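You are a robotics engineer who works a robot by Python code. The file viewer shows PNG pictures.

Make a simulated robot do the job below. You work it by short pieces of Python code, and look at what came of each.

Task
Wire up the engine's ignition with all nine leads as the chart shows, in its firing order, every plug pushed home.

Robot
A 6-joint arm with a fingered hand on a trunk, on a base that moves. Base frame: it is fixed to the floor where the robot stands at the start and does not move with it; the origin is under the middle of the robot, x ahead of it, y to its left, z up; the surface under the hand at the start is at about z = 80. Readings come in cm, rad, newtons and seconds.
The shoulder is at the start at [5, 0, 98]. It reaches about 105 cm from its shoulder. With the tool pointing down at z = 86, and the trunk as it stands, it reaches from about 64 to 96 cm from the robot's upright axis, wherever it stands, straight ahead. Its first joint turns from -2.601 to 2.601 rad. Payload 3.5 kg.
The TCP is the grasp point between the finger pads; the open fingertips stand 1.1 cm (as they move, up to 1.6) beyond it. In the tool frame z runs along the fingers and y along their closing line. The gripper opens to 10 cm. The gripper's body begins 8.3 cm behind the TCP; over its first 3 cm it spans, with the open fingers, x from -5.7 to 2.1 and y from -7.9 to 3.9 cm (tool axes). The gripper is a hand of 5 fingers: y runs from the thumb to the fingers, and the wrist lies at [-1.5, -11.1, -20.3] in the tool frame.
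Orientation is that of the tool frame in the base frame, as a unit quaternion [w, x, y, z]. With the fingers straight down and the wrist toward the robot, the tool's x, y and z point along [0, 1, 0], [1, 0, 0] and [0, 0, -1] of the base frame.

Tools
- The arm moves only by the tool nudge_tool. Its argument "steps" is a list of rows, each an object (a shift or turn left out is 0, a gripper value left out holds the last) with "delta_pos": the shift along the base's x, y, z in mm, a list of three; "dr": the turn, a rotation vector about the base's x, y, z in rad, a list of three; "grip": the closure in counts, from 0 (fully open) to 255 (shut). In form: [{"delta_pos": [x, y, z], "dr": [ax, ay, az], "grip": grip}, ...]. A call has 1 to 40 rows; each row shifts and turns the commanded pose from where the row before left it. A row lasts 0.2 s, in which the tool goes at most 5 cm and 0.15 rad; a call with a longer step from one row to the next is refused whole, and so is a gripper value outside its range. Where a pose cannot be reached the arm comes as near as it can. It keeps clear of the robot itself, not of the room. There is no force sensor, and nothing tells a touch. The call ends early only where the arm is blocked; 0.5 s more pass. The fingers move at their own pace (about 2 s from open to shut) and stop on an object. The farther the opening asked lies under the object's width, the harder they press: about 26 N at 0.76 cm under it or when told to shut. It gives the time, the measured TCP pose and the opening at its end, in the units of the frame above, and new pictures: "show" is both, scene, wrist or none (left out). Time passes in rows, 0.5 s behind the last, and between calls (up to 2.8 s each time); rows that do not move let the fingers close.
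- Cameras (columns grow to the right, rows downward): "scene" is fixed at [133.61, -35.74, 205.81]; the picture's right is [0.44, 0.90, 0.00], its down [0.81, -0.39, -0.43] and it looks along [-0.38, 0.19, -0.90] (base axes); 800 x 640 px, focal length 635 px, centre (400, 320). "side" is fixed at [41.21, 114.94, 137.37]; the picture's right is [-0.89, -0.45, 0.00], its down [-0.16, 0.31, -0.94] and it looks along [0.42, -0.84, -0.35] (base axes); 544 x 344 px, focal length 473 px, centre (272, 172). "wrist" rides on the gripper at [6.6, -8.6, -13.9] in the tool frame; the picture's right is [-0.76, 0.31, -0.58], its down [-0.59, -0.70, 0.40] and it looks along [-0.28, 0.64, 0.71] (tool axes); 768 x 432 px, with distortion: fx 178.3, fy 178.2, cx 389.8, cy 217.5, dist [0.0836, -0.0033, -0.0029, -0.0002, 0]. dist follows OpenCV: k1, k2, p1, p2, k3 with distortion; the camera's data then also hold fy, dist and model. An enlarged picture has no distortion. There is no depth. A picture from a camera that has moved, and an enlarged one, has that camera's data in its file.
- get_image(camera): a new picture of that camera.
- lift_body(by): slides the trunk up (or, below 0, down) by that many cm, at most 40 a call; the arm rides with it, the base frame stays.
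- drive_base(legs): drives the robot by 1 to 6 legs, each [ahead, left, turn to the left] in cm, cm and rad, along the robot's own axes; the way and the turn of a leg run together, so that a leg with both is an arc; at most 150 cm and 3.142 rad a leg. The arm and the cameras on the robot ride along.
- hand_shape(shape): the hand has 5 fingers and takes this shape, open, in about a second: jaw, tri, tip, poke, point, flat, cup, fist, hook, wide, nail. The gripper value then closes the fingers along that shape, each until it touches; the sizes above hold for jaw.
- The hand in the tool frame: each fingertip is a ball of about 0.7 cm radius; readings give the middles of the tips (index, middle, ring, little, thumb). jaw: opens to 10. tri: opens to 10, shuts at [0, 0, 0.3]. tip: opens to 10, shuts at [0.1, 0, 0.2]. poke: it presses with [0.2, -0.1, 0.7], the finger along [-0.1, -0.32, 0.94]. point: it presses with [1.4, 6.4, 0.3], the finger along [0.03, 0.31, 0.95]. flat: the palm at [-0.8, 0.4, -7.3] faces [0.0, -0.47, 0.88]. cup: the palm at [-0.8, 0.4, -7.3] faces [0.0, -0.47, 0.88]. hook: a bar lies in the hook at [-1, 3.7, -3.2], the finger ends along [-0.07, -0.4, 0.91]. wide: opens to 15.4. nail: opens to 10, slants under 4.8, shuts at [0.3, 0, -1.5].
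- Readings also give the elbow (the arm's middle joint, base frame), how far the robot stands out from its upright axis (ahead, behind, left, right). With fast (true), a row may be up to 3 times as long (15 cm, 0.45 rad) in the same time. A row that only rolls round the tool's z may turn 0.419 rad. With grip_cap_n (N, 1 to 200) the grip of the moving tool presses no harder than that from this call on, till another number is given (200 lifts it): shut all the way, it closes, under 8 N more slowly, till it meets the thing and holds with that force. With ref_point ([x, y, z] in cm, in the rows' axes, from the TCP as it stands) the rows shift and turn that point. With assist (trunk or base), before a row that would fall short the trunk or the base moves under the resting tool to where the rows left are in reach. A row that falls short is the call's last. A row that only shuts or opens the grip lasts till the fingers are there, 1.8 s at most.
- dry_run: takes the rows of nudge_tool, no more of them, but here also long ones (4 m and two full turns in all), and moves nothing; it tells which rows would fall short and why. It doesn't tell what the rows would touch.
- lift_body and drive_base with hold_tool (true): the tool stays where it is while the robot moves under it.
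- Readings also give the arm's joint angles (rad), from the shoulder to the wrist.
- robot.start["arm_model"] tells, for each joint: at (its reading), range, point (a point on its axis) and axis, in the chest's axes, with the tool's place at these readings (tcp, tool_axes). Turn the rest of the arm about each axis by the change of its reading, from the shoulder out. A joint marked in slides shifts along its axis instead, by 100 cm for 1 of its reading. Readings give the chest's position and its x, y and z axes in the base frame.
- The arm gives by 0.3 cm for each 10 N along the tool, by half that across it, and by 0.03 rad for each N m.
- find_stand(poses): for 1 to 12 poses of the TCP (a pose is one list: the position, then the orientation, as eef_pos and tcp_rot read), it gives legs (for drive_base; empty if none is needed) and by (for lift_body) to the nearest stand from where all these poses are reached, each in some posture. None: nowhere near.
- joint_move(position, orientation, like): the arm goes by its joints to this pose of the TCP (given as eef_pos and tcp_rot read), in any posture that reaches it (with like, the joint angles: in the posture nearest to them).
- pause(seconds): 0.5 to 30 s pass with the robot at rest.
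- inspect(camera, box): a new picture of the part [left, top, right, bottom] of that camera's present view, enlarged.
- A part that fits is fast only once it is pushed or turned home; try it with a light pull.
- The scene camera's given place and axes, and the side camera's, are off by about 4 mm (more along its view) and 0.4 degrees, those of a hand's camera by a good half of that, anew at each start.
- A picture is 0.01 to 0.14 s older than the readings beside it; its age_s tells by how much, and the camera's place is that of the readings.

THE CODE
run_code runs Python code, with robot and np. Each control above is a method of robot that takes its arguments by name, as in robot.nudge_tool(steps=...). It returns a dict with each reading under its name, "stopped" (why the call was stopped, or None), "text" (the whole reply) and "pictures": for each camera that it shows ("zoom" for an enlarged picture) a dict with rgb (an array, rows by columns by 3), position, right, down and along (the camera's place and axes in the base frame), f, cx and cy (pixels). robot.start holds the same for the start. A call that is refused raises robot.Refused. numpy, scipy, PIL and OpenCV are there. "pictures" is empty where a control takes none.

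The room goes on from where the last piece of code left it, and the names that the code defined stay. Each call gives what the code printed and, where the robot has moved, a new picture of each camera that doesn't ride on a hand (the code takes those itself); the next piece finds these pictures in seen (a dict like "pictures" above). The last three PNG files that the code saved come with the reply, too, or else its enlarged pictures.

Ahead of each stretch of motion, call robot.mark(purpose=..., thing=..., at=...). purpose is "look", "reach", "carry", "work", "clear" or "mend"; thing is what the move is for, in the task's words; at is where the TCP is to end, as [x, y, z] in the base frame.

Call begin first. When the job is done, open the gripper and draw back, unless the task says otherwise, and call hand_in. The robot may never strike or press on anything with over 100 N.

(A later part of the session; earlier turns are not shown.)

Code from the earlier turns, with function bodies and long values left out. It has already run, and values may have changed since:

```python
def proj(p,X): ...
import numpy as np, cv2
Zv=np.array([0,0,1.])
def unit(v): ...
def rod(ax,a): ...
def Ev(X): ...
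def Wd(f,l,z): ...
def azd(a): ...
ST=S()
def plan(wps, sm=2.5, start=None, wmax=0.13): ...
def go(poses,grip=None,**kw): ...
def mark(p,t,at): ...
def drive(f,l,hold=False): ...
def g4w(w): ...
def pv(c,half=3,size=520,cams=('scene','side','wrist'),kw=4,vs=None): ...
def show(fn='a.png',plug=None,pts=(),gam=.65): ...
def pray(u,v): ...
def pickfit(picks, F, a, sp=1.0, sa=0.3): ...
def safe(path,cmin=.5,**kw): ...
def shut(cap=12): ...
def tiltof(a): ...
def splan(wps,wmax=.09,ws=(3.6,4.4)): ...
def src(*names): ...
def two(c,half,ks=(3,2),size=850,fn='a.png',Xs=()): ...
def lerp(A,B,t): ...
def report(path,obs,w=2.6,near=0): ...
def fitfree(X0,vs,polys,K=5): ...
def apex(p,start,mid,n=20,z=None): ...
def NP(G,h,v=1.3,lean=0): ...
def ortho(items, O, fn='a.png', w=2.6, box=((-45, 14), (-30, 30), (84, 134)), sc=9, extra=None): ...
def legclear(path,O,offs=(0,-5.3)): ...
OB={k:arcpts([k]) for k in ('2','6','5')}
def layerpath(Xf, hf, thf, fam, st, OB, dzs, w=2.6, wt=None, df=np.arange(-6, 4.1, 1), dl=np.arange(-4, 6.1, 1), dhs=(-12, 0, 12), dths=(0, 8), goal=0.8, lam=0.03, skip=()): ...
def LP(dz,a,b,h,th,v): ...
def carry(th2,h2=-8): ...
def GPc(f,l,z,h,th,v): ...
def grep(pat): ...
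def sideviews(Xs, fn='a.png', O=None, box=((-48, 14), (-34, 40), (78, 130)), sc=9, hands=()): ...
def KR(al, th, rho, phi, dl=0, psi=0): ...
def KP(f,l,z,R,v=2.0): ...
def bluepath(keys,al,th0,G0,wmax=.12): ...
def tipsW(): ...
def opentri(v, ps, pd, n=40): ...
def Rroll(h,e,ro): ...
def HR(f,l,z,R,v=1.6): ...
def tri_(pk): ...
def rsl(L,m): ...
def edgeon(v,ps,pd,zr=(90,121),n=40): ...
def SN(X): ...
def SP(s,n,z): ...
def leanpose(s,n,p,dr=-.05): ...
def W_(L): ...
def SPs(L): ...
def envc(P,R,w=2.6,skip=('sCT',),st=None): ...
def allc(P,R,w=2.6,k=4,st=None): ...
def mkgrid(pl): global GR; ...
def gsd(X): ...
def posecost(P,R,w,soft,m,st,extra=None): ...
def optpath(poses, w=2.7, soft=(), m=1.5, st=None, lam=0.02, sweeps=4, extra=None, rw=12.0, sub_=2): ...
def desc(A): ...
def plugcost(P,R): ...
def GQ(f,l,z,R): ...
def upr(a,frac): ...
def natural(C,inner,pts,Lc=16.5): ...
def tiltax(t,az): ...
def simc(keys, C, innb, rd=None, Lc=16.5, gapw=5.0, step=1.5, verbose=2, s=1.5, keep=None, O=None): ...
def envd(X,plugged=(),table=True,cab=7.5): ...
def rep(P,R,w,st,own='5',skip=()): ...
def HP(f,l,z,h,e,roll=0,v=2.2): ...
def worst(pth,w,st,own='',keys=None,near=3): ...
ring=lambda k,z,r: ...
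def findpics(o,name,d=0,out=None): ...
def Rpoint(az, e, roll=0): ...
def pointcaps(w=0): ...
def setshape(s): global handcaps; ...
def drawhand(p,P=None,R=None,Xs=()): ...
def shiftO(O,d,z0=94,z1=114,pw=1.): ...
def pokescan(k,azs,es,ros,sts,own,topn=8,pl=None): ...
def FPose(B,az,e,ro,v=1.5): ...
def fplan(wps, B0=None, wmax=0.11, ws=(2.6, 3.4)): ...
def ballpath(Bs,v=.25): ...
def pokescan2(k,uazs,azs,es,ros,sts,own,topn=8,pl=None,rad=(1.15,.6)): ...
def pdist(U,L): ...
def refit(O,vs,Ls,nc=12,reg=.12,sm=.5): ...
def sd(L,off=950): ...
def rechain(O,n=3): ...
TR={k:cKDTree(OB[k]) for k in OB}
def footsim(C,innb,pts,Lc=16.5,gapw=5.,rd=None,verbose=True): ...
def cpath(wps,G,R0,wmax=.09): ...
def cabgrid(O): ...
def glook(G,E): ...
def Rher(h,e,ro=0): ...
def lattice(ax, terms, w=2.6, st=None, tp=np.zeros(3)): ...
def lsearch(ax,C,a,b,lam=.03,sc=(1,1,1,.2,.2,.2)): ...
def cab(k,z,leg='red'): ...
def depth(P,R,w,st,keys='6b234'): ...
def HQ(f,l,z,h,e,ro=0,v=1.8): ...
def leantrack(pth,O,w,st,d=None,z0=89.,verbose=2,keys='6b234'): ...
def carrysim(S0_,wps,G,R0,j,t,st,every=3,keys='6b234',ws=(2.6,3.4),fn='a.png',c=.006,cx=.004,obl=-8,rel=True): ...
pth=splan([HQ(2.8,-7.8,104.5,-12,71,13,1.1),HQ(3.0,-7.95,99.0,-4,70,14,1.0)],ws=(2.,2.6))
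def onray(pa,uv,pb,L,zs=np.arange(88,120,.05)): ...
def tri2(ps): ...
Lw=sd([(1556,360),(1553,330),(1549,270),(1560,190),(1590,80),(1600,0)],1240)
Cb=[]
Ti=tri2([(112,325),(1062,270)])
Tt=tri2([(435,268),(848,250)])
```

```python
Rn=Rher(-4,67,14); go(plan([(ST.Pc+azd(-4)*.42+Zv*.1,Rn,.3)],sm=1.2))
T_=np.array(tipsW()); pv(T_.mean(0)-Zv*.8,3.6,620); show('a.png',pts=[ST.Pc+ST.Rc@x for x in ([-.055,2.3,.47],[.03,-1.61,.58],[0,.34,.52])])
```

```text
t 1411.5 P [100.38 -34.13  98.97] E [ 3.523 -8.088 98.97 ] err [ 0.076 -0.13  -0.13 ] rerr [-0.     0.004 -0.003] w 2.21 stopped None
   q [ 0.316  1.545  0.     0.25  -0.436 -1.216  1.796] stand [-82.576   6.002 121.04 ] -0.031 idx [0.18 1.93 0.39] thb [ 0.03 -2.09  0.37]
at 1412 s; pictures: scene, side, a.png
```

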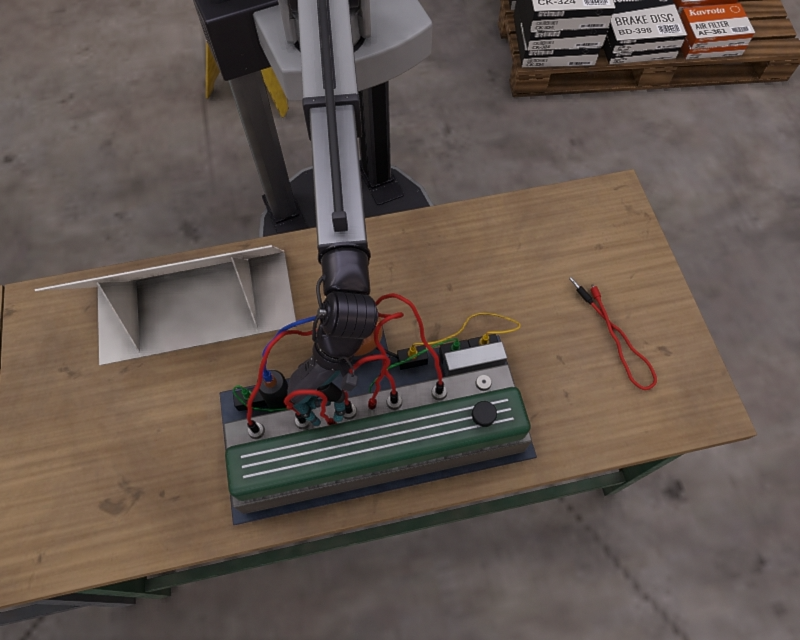

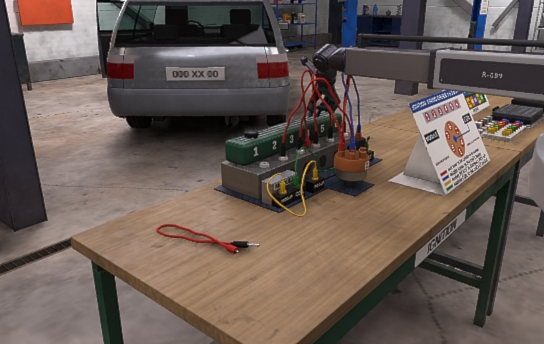

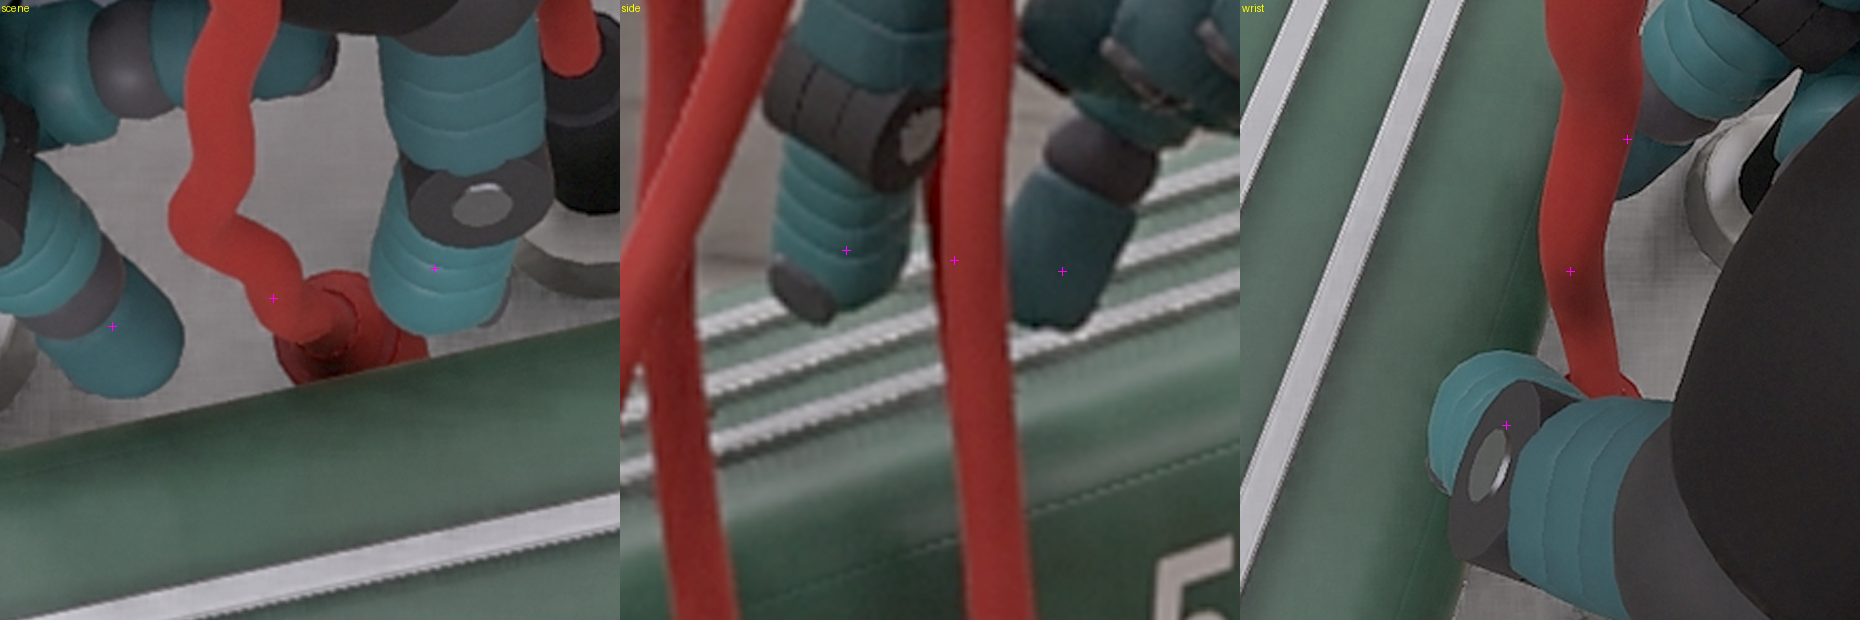

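```python
mark('carry','red lead 5, over the crossing to the distributor',Wd(-18,2.5,103))
shut(12)
T_=np.array(tipsW()); pv(T_.mean(0)-Zv*.8,3.6,620); show('a.png',pts=list(T_))
```

```text
t 1413.3 P [100.37 -34.14  98.97] E [ 3.516 -8.1   98.97 ] err [ 0.066 -0.14  -0.13 ] rerr [-0.     0.004 -0.003] w 0.44 stopped None
   q [ 0.316  1.545  0.     0.25  -0.436 -1.216  1.796] stand [-82.576   6.002 121.04 ] -0.031 idx [0.11 1.45 0.32] thb [ 0.19 -0.73  0.51]
at 1413 s; pictures: scene, side, a.png
```

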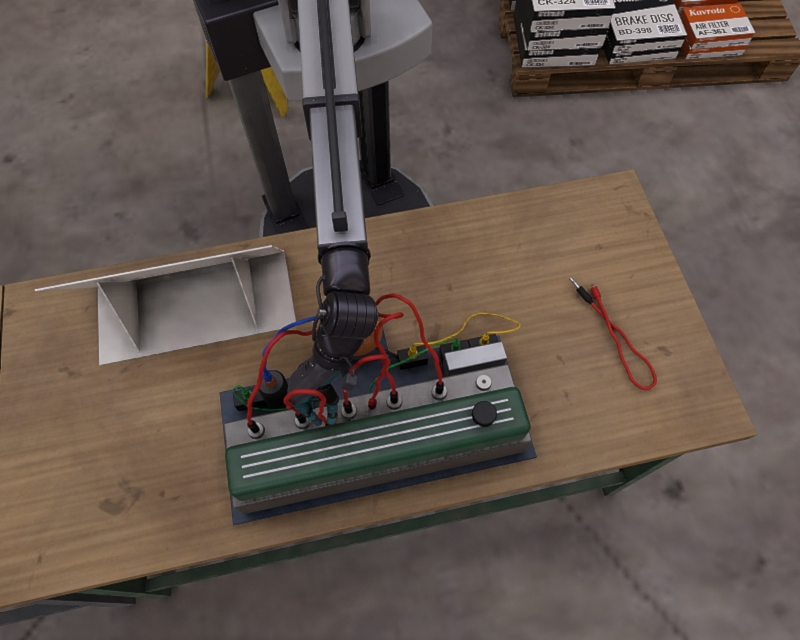

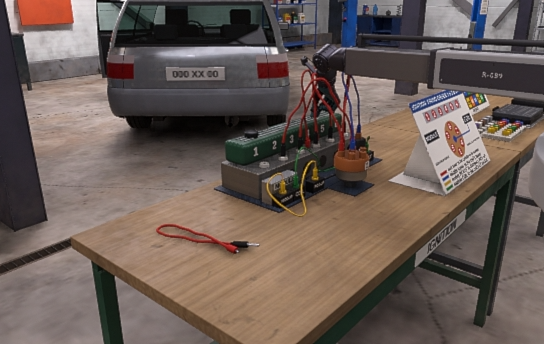

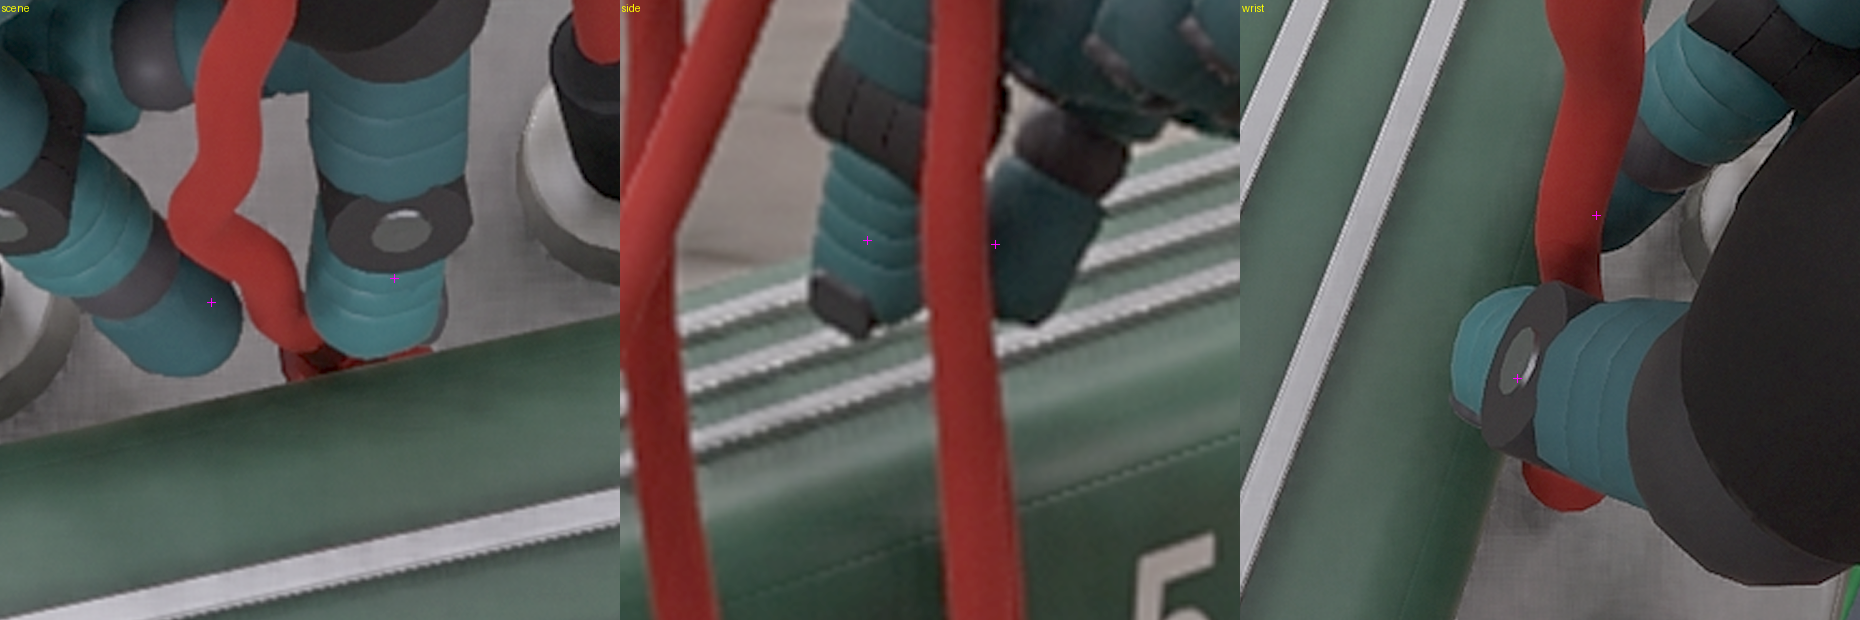

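```python
pth=splan([HQ(3.2,-8.5,102,0,70,13,1.0),HQ(2.8,-9.0,105.5,5,76,13,1.0)],ws=(2.,2.6)); print(worst(pth,.7,ST.st,keys='6b234'))
if safe(pth,.4,w=.7):
    go(pth)
    v=two(Wd(-1,-8,104),15,ks=(3,2),size=800,Xs=[OB[k][::2] for k in '6b234'],fn='b.png')
    T_=np.array(tipsW()); pv(T_.mean(0)-Zv*4.5,7,620,kw=2.5); show('a.png',pts=list(T_))
```

```text
{'6': (1.1, 'plm', 10), 'b': (1.0, 'fln', 0), '2': (3.8, 'boom', 0), '3': (1.2, 'boom', 0), '4': (0.4, 'fln', 0)}
rows 12 clear (1.18, 'pC5', 'mid', 0) qmargin (np.float64(0.336), 11, array([ 0.34,  1.65,  0.  ,  0.26, -0.38, -1.36,  1.48])) jump 0.05 qend [ 0.34  1.65  0.    0.26 -0.38 -1.36  1.48]
   self 6.94
t 1416.3 P [ 99.47 -34.87 105.28] E [  2.812  -9.02  105.28 ] err [ 0.007 -0.023 -0.22 ] rerr [ 0.004 -0.    -0.001] w 1.25 stopped None
   q [ 0.344  1.646  0.     0.267 -0.374 -1.358  1.48 ] stand [-82.576   6.002 121.04 ] -0.031 idx [0.11 1.36 0.33] thb [ 0.07 -0.86  0.42]
at 1419 s; pictures: scene, side, b.png, a.png
```

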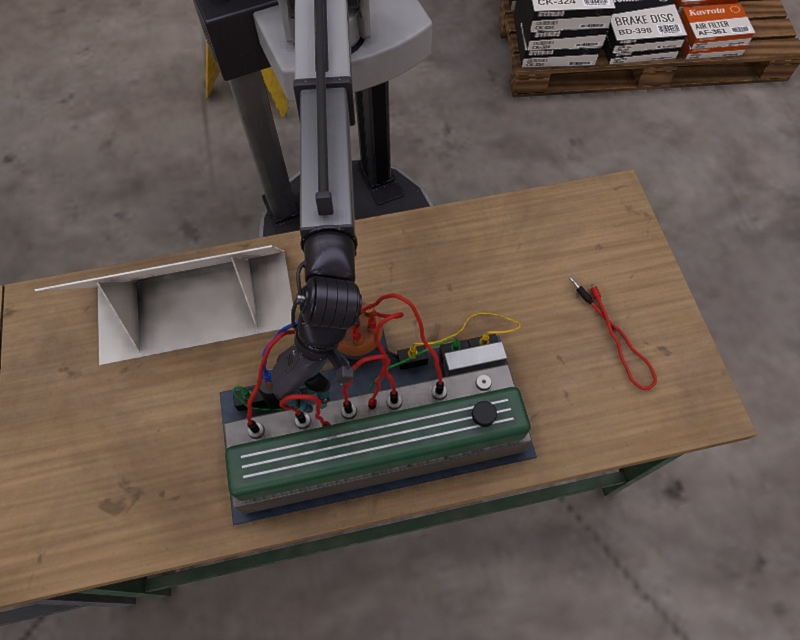

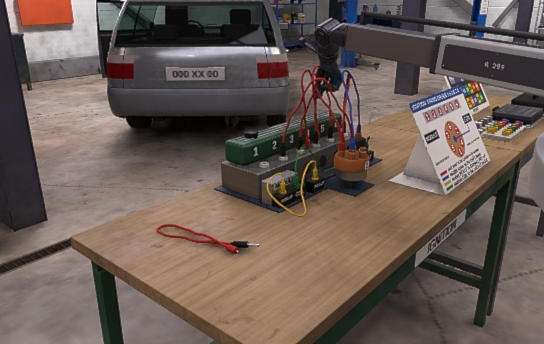

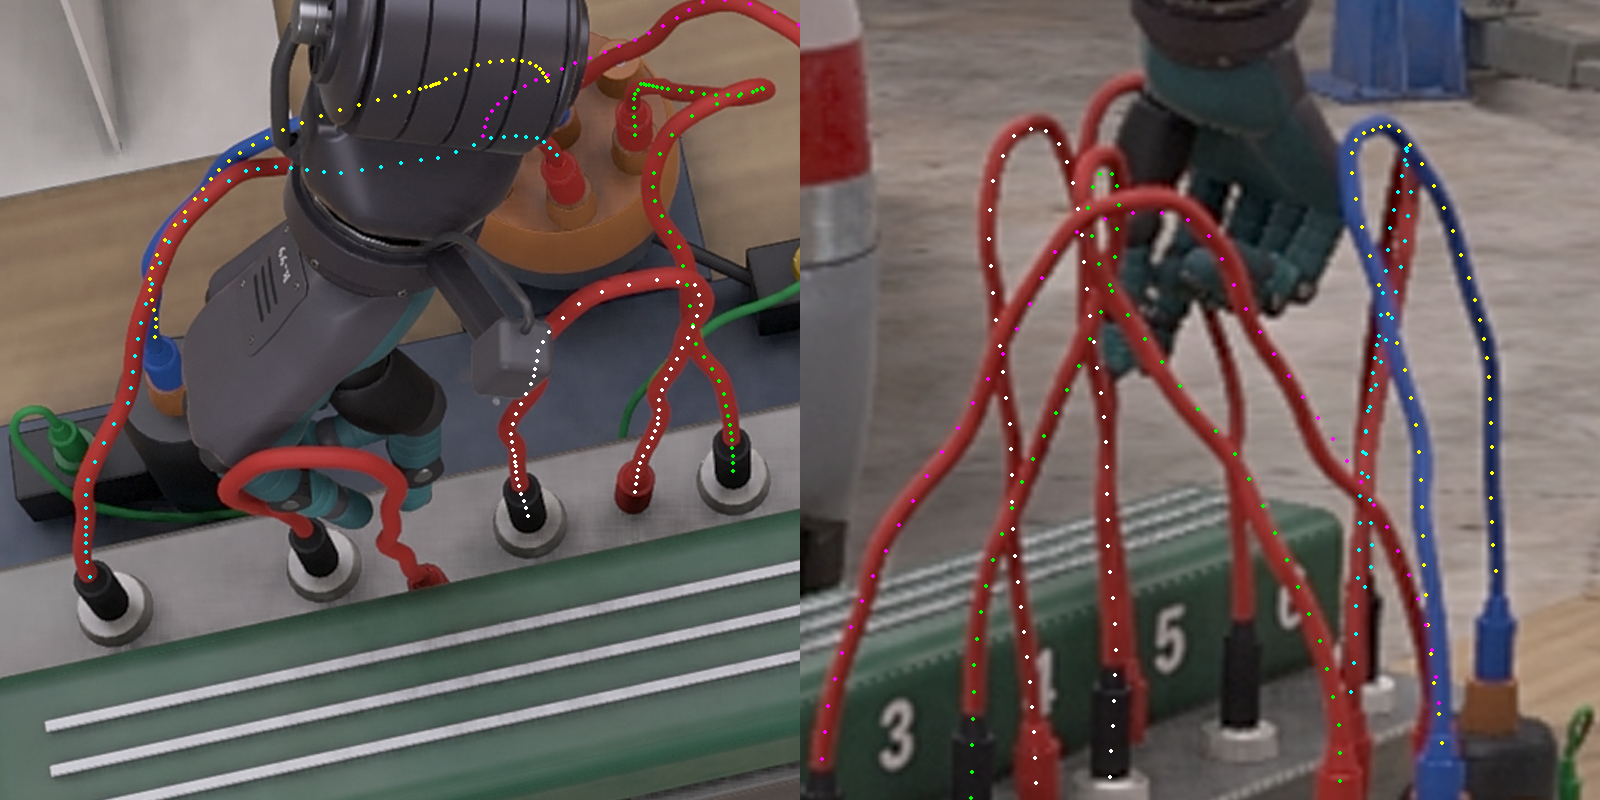

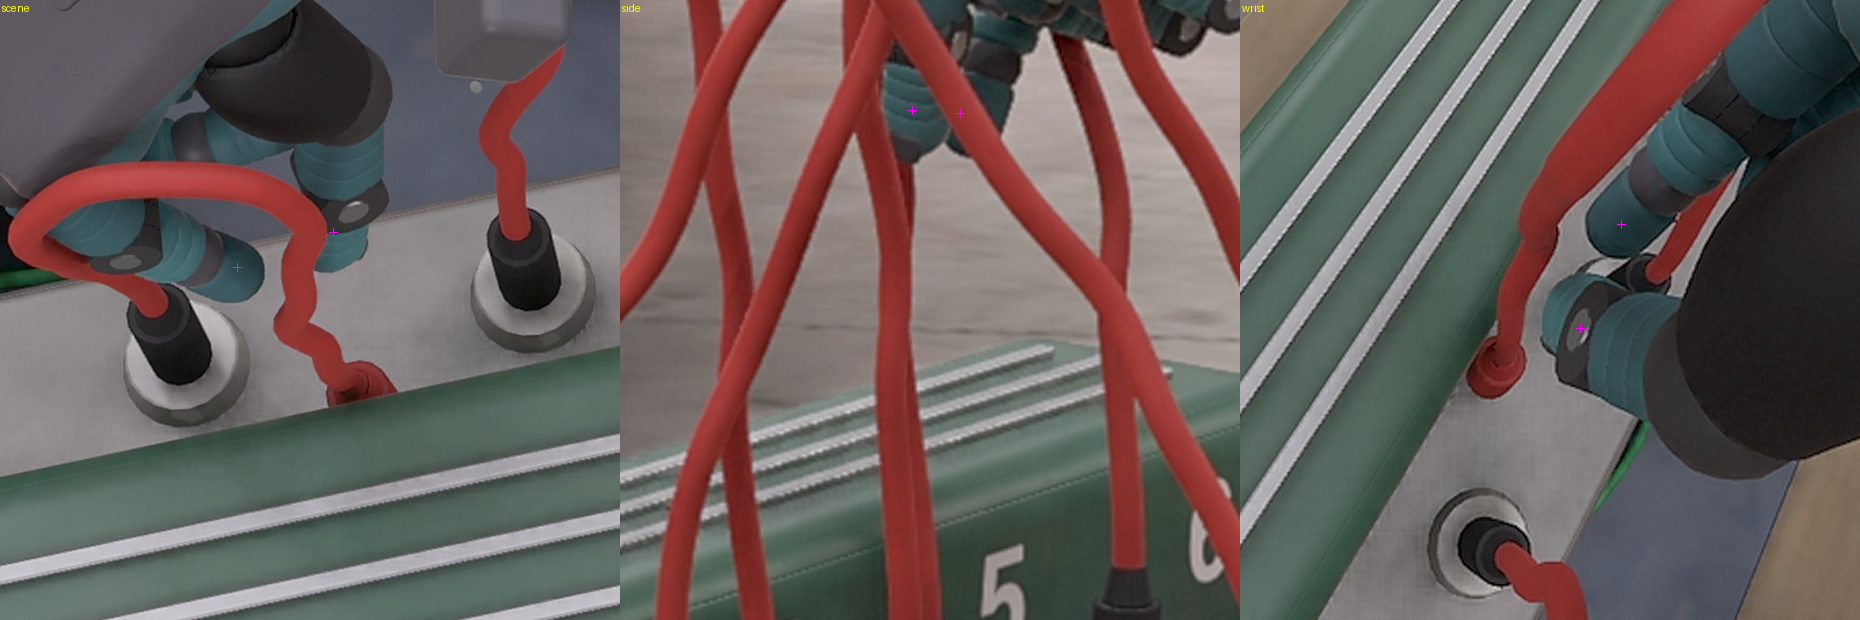

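```python
Lw=sd([(1497,365),(1503,345),(1512,300),(1535,250),(1540,210),(1575,160),(1640,90),(1720,10)],1240)
for uv in [(360,385),(343,375),(322,345),(290,322),(300,290),(297,258),(308,230),(275,198)]:
    X,e=onray(ST.pv[0],uv,ST.pv[2],Lw,np.arange(91,117,.05)); print(uv,Ev(X)[0].round(2),round(e,1),'side px',(proj(ST.pv[1],X)[0]+[620,0]).round())
import dis
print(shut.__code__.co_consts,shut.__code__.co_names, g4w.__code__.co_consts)
print(ST.r['text'])
```

```text
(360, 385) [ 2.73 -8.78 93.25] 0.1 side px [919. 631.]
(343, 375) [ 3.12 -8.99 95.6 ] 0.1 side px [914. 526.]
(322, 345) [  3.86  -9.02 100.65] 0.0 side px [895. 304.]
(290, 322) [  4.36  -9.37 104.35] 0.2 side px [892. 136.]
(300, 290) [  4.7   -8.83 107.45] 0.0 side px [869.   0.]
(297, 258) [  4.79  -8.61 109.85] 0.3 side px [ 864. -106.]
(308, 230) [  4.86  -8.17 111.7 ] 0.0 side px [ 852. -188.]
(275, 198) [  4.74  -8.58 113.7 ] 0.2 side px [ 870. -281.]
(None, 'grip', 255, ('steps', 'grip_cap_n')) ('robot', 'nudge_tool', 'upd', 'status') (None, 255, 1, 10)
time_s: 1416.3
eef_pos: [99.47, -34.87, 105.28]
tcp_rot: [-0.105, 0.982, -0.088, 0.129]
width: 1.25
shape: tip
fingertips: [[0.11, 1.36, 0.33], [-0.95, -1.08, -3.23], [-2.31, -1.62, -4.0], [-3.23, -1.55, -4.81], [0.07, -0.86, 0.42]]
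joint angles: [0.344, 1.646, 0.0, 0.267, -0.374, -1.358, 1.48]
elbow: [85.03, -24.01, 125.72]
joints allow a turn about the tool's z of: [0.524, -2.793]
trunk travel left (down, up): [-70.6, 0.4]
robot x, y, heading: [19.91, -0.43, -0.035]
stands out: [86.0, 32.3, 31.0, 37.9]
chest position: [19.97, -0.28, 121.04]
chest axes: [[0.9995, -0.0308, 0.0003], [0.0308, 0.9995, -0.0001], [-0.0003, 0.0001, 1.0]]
at 1419 s; pictures: none, as the robot has not moved
```

```python
mark('mend','red lead 5, cable above its red plug',Wd(3.9,-8.6,99.2))
pth=splan([HQ(3.3,-8.7,102.3,1,72,13,1.0),HQ(3.9,-8.6,99.3,-2,67,13,.8)],ws=(2.,2.6)); print(worst(pth,1.8,ST.st,keys='6b234'))
if safe(pth,.4,w=1.8):
    go(pth,grip=g4w(1.8))
    T_=np.array(tipsW()); pv(T_.mean(0)-Zv*.8,3.6,620); show('a.png',pts=list(T_)+[T_.mean(0)])
```

```text
{'6': (1.2, 'plm', 0), 'b': (1.1, 'fln', 12), '2': (3.9, 'boom', 11), '3': (1.7, 'boom', 12), '4': (0.4, 'fln', 12)}
rows 13 clear (1.31, 'pC5', 'mid', 12) qmargin (np.float64(0.337), 0, array([ 0.34,  1.65,  0.  ,  0.26, -0.38, -1.36,  1.48])) jump 0.04 qend [ 0.32  1.55  0.    0.25 -0.44 -1.2   1.75]
   self 6.94
t 1423.1 P [100.7  -34.87  99.18] E [ 4.007 -8.733 99.18 ] err [ 0.073 -0.154 -0.12 ] rerr [0.001 0.006 0.001] w 2.33 stopped None
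   q [ 0.325  1.546  0.     0.253 -0.436 -1.201  1.747] stand [-82.576   6.002 121.04 ] -0.031 idx [0.07 1.57 0.27] thb [-0.04 -1.66  0.22]
at 1423 s; pictures: scene, side, a.png
```

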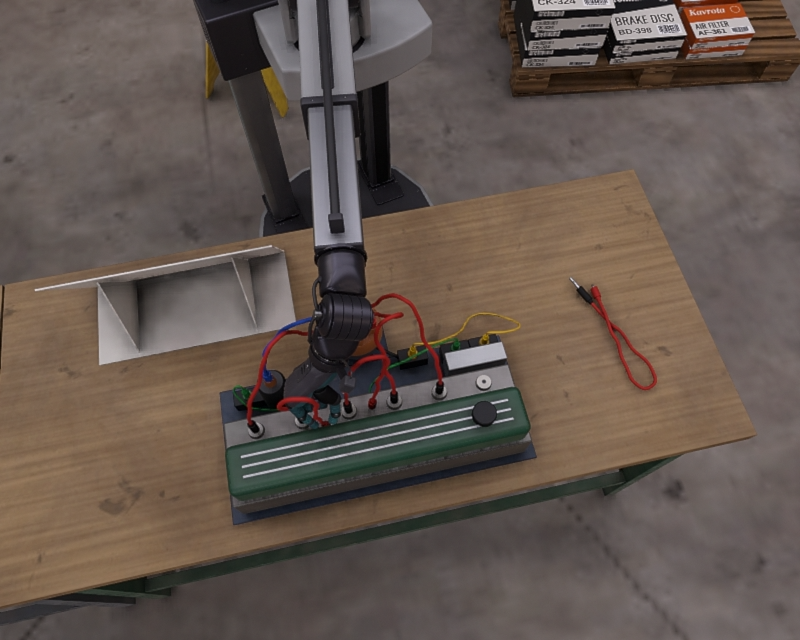

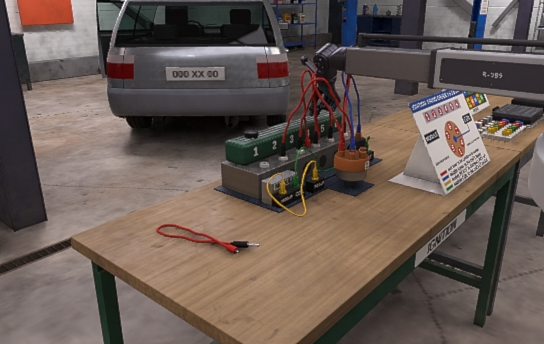

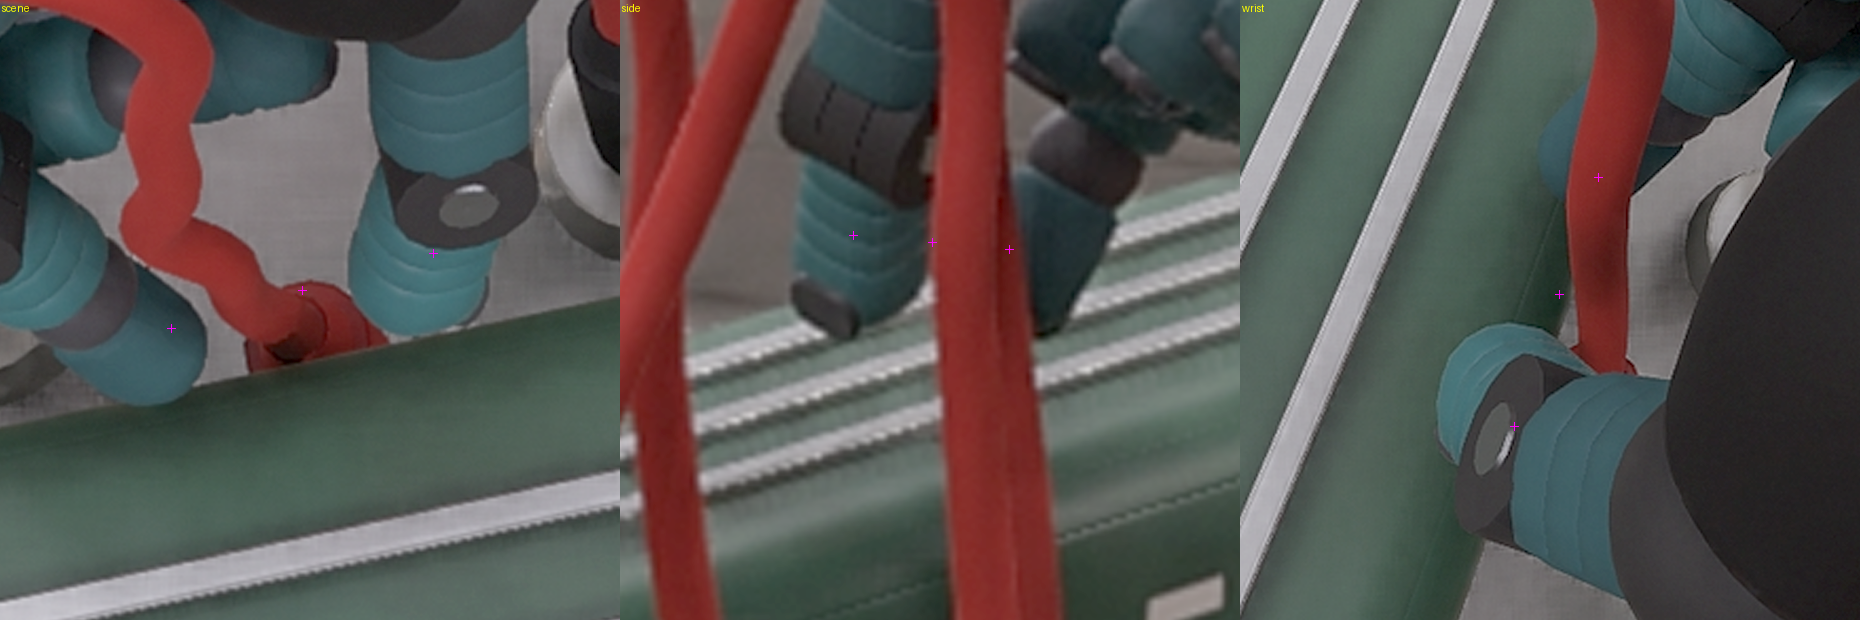

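```python
def cabtool(scene_pts,Lw,idx,thb,zs=np.arange(92,108,.05)):
    Ti=tri2(idx); Tt=tri2(thb); M=(Ti+Tt)/2; print('idx',(ST.Rc.T@(Ti-ST.Pc)).round(2),'thb',(ST.Rc.T@(Tt-ST.Pc)).round(2)); Q=[]
    for uv in scene_pts:
        X,e=onray(ST.pv[0],uv,ST.pv[2],sd(Lw,1240),zs); Q.append(ST.Rc.T@(X-M)); print(uv,Ev(X)[0].round(2),round(e,1),'side px',(proj(ST.pv[1],X)[0]+[620,0]).round(),'rel mid',Q[-1].round(2))
    return np.array(Q)
Q=cabtool([(255,325),(237,290),(228,258),(195,242),(160,225),(160,160)],[(1603,350),(1600,290),(1598,220),(1612,130),(1635,50),(1632,0)],[(140,335),(1030,265)],[(415,268),(862,252)])
```

```text
idx [-0.04  1.99  0.4 ] thb [-0.06 -1.36  0.42]
(255, 325) [ 3.16 -9.36 95.35] 0.1 side px [1024.  555.] rel mid [-2.04  1.34  2.69]
(237, 290) [ 3.75 -9.27 98.8 ] 0.2 side px [988. 259.] rel mid [-0.2   0.45 -0.15]
(228, 258) [  4.05  -9.16 101.05] 0.2 side px [968.  67.] rel mid [ 0.92 -0.18 -2.03]
(195, 242) [  4.25  -9.39 102.55] 0.5 side px [969. -67.] rel mid [ 1.7  -0.3  -3.34]
(160, 225) [  4.42  -9.63 103.95] 0.1 side px [ 974. -192.] rel mid [ 2.42 -0.38 -4.58]
(160, 160) [  4.2   -9.4  105.55] 57.3 side px [ 981. -325.] rel mid [ 2.8  -0.96 -6.05]
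at 1423 s; pictures: none, as the robot has not moved
```

```python
go(plan([(ST.Pc+ST.Rc@[-.17,.3,0],None,.3)],sm=1))
mark('carry','red lead 5, over the crossing to the distributor',Wd(-18,2.5,103))
shut(14); dd=np.linalg.norm(ST.tips[0]-ST.tips[4]); print('tips apart',dd)
if dd>1.85: shut(200); print('tips apart',np.linalg.norm(ST.tips[0]-ST.tips[4]))
T_=np.array(tipsW()); pv(T_.mean(0)-Zv*.8,3.6,620); show('a.png',pts=list(T_))
```

```text
t 1423.7 P [100.48 -35.13  99.07] E [ 3.854 -9.037 99.07 ] err [ 0.078 -0.189 -0.098] rerr [0.001 0.006 0.001] w 2.33 stopped None
   q [ 0.328  1.546  0.     0.251 -0.435 -1.199  1.745] stand [-82.576   6.002 121.04 ] -0.031 idx [0.07 1.57 0.27] thb [-0.04 -1.66  0.22]
t 1426.2 P [100.47 -35.13  99.04] E [ 3.845 -9.039 99.04 ] err [ 0.068 -0.189 -0.128] rerr [0.001 0.006 0.001] w 0.5 stopped None
   q [ 0.328  1.546  0.     0.251 -0.435 -1.199  1.745] stand [-82.576   6.002 121.04 ] -0.031 idx [-0.02  1.57  0.29] thb [ 0.11 -0.54  0.45]
tips apart 2.1200471692865706
t 1427.3 P [100.47 -35.13  99.05] E [ 3.845 -9.039 99.05 ] err [ 0.068 -0.189 -0.118] rerr [0.001 0.006 0.001] w 0.15 stopped None
   q [ 0.328  1.546  0.     0.251 -0.435 -1.199  1.745] stand [-82.576   6.002 121.04 ] -0.031 idx [0.1  1.51 0.21] thb [ 0.18 -0.4   0.59]
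tips apart 1.9490767044936945
at 1428 s; pictures: scene, side, a.png
```

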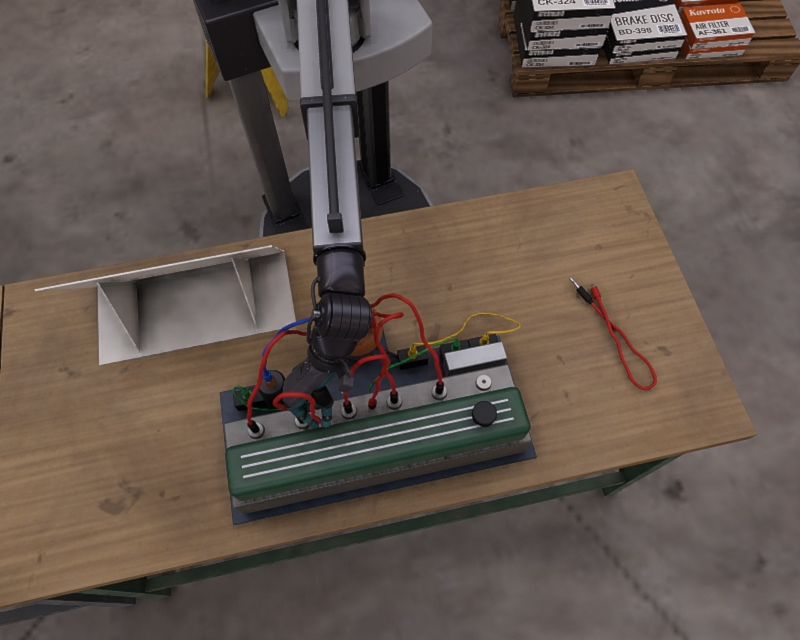

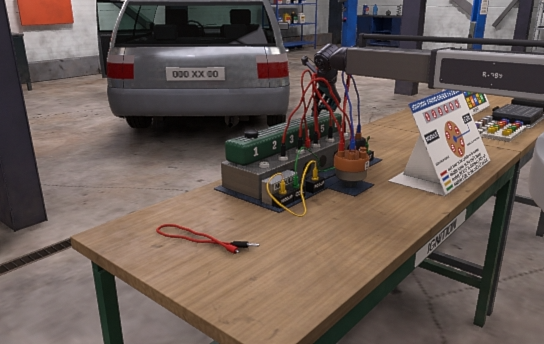

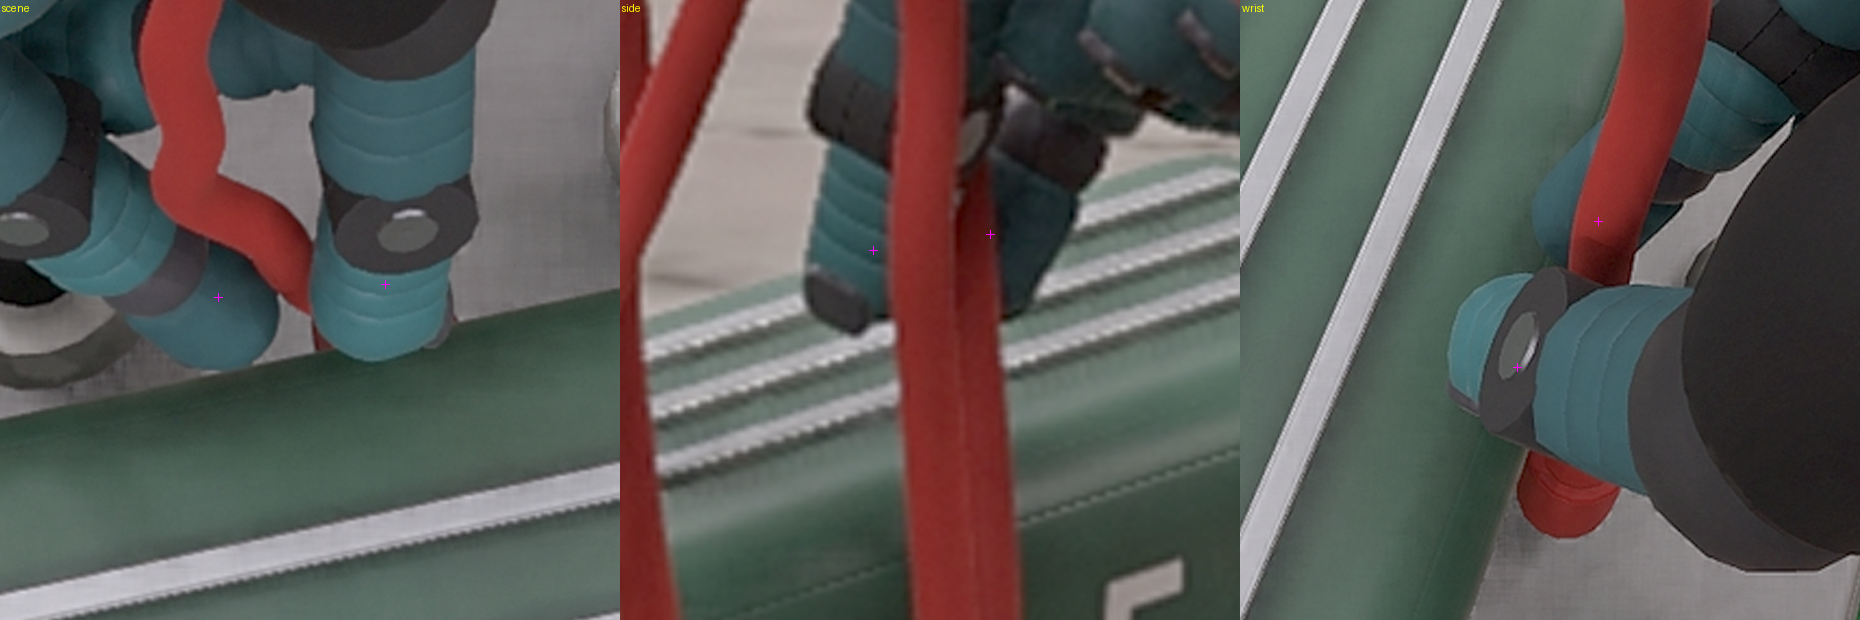

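```python
pth=splan([HQ(3.4,-8.9,102.2,0,69,13,.8)],ws=(1.8,2.2))
go(pth)
T_=np.array(tipsW()); pv(T_.mean(0)-Zv*4,6.5,620,kw=2.5); show('a.png',pts=list(T_))
```

```text
t 1429.7 P [100.07 -34.91 102.02] E [  3.404  -8.919 102.02 ] err [-0.    -0.019 -0.18 ] rerr [ 0.004 -0.006 -0.005] w 0.92 stopped None
   q [ 0.333  1.59   0.     0.251 -0.408 -1.244  1.674] stand [-82.576   6.002 121.04 ] -0.031 idx [0.09 1.33 0.36] thb [0.25 0.02 0.31]
at 1430 s; pictures: scene, side, a.png
```

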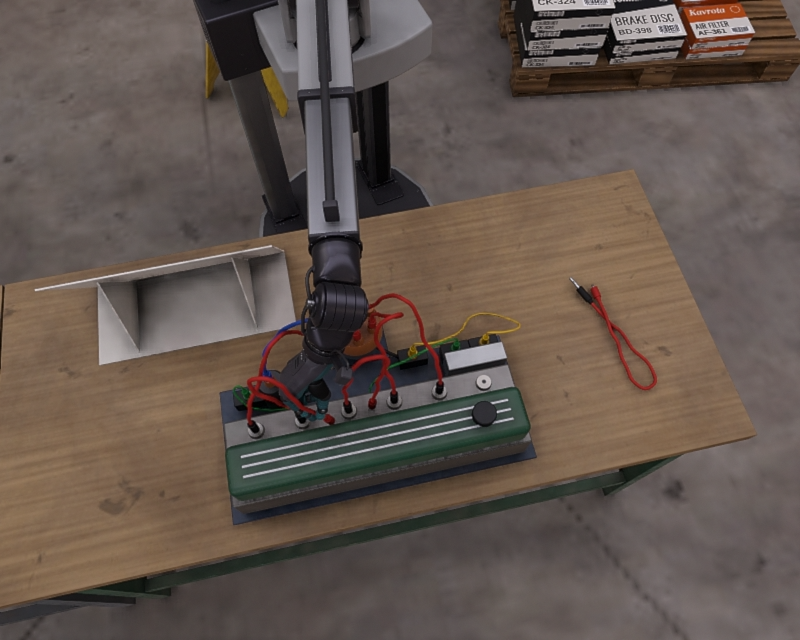

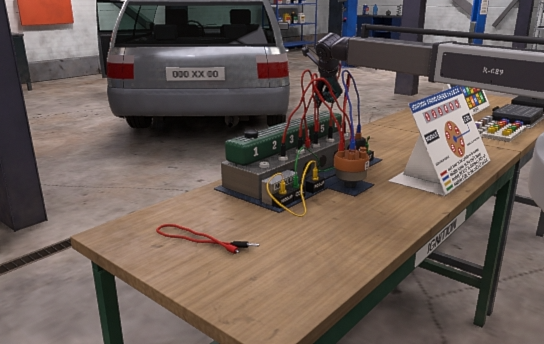

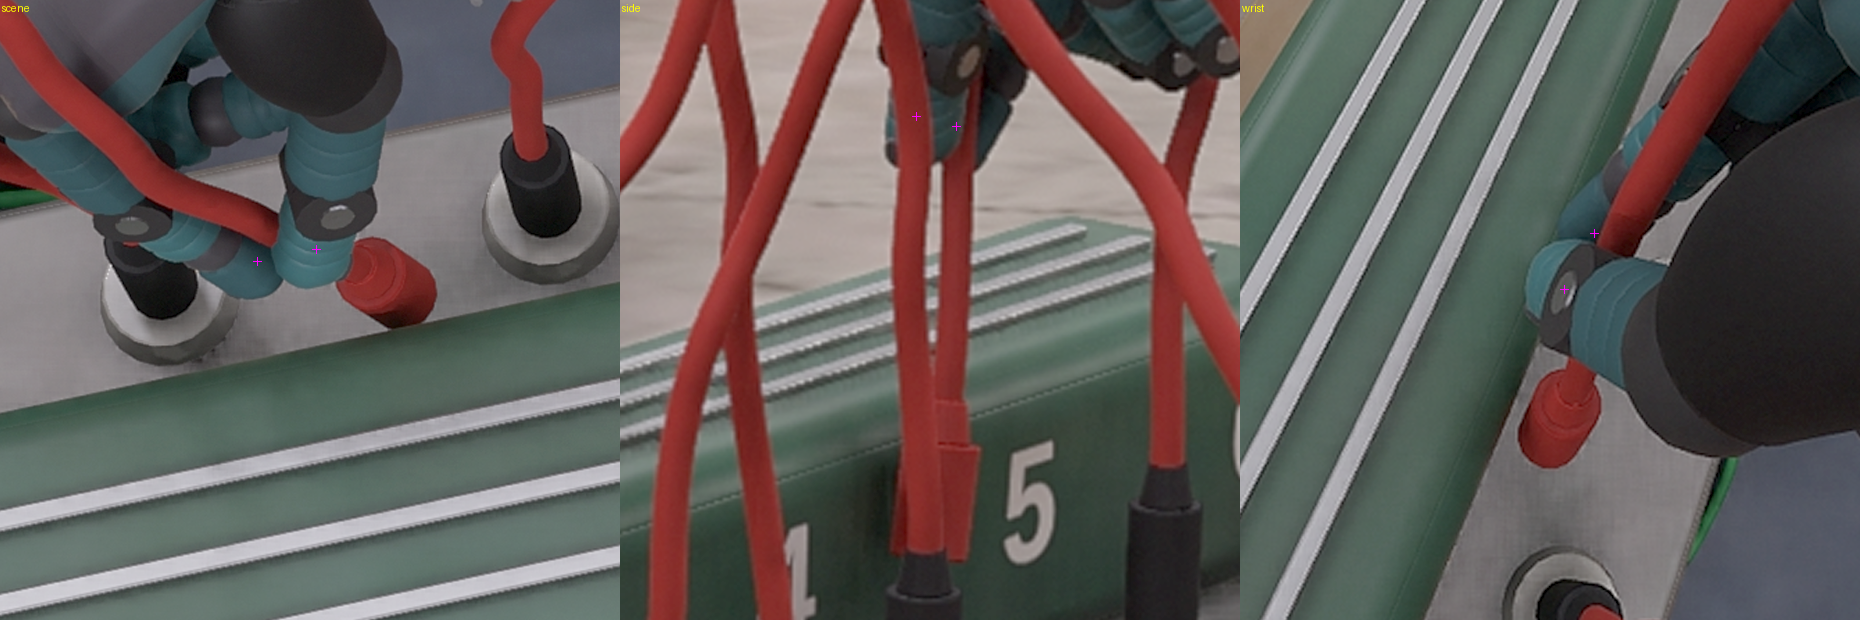

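```python
Fp,ap=pickfit([(-2.35,376,270),(-2.35,942,447),(-2.35,1568,405),(0,405,297),(0,930,555),(0,1549,441)],Wd(2.5,-6.5,93),tiltax(15,-90))
print('face',Ev(Fp),tiltof(ap),'dist to TCP',np.linalg.norm(Fp-ST.P),'tool',ST.R.T@(Fp-ST.P),ST.R.T@ap)
v=two(Wd(-1,-10,104),16,ks=(3,2),size=900,Xs=[OB[k][::2] for k in '6b234'],fn='b.png')
```

```text
resid [0.08, 0.03, 0.07, 0.09, 0.08, 0.05]
face [[ 2.309 -7.752 93.039]] [-1.3 11.3] dist to TCP 9.12203096429835 tool [-4.298  0.933  7.992] [-0.385  0.034  0.922]
at 1430 s; pictures: b.png
```

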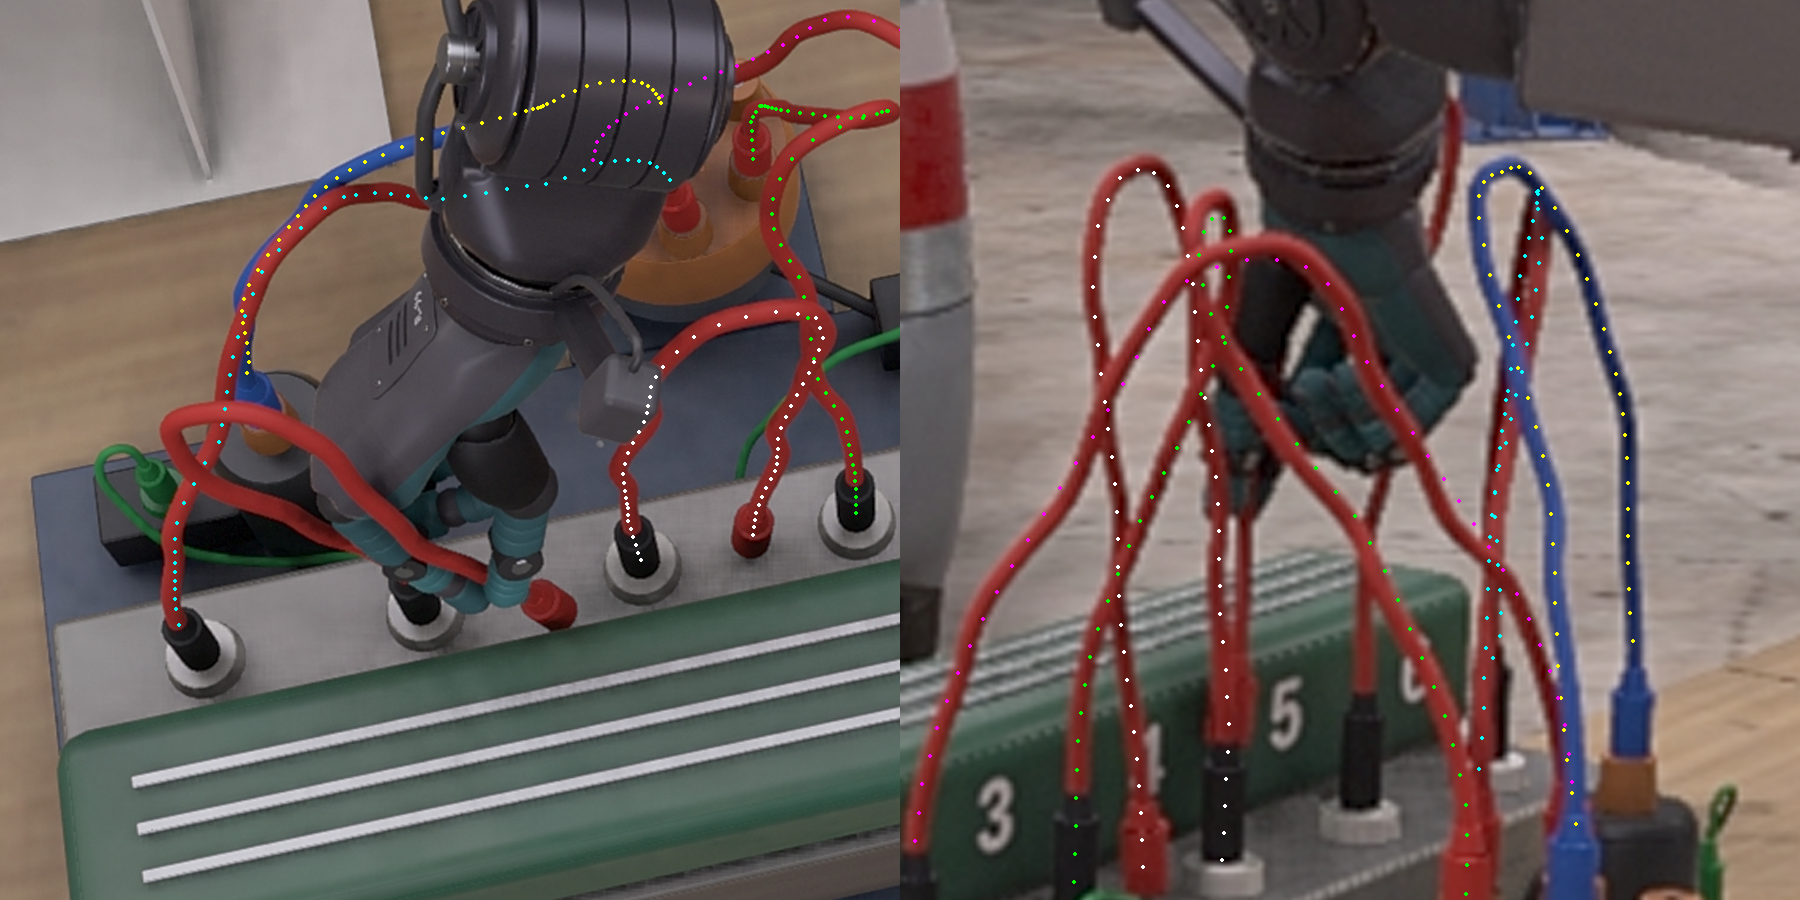

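```python
ST.Ft=ST.R.T@(Fp-ST.P); ST.at=ST.R.T@ap
def plugclear(pth,keys='6b234',var=((0,0),(15,0),(0,-15),(15,-15)),piv=np.array([-.7,.6,0])):
    for ob,hg in var:
        D=rod(np.array([0,1.,0]),np.radians(hg))@rod(unit(np.cross([0,1.,0],ST.at)),np.radians(ob)); F=piv+D@(ST.Ft-piv); a=D@ST.at
        L=np.vstack([piv+(F-piv)*t for t in np.linspace(.2,.62,5)]+[F-a*s for s in (3,2.3,1.5,.7,0,-.7)]); rr=np.r_[np.full(5,.35),.6,.8,.8,.8,.8,.25]; b=(99,)
        for i,(P,R) in enumerate(pth):
            X=P+L@R.T
            for k in keys:
                d=(TR[k].query(X)[0]-rr-.35).min()
                if d<b[0]: b=(round(float(d),1),k,i)
        e=min(round(float((gsd(P+L@R.T)-rr).min()),1) for P,R in pth)
        print('  ob',ob,'hinge',hg,b,'env',e,'end tip',Ev(pth[-1][0]+pth[-1][1]@(F+a*.95))[0].round(1))
wps=[HQ(2.4,-9.2,106,4,81,12,1.2),HQ(.7,-9.2,111,14,88,13,1.3),HQ(-1.2,-8,115.8,20,88,21,1.3)]
pth=splan(wps,ws=(2.2,2.8)); print(worst(pth,.3,ST.st,keys='6b234')); plugclear(pth)
if safe(pth,.4,w=.3):
    go(pth)
    T_=np.array(tipsW()); pv(ST.P+ST.R@(ST.Ft*.6),7.5,620,kw=2.5); show('a.png',plug=(ST.P+ST.R@ST.Ft,ST.R@ST.at,'red'))
    v=two(Wd(-4,-8,108),17,ks=(2,2),size=900,Xs=[OB[k][::2] for k in '6b234'],fn='b.png')
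```

```text
{'6': (1.2, 'plm', 5), 'b': (1.2, 'fln', 0), '2': (6.1, 'boom', 0), '3': (4.6, 'boom', 0), '4': (1.8, 'fln', 0)}
  ob 0 hinge 0 (2.2, '6', 16) env 0.8 end tip [ -6.1  -7.3 107. ]
  ob 15 hinge 0 (0.6, '4', 3) env 0.7 end tip [ -6.8  -5.1 108.1]
  ob 0 hinge -15 (0.2, '6', 16) env 1.8 end tip [ -8.   -8.5 108.2]
  ob 15 hinge -15 (0.1, '4', 0) env -0.1 end tip [ -8.7  -6.3 109.3]
rows 17 clear (4.02, 'pC5', 'mid', 0) qmargin (np.float64(0.236), 16, array([ 0.38,  1.8 ,  0.  ,  0.28, -0.23, -1.63,  1.03])) jump 0.06 qend [ 0.38  1.8   0.    0.28 -0.23 -1.63  1.03]
   self 6.23
t 1433.3 P [ 95.93 -33.   115.6 ] E [ -1.068  -8.031 115.6  ] err [ 0.121 -0.061 -0.2  ] rerr [-0.     0.003  0.002] w 0.91 stopped None
   q [ 0.38   1.799  0.     0.288 -0.227 -1.635  1.028] stand [-82.564   5.995 121.04 ] -0.031 idx [0.09 1.33 0.36] thb [0.18 0.16 0.19]
at 1433 s; pictures: scene, side, a.png, b.png
```

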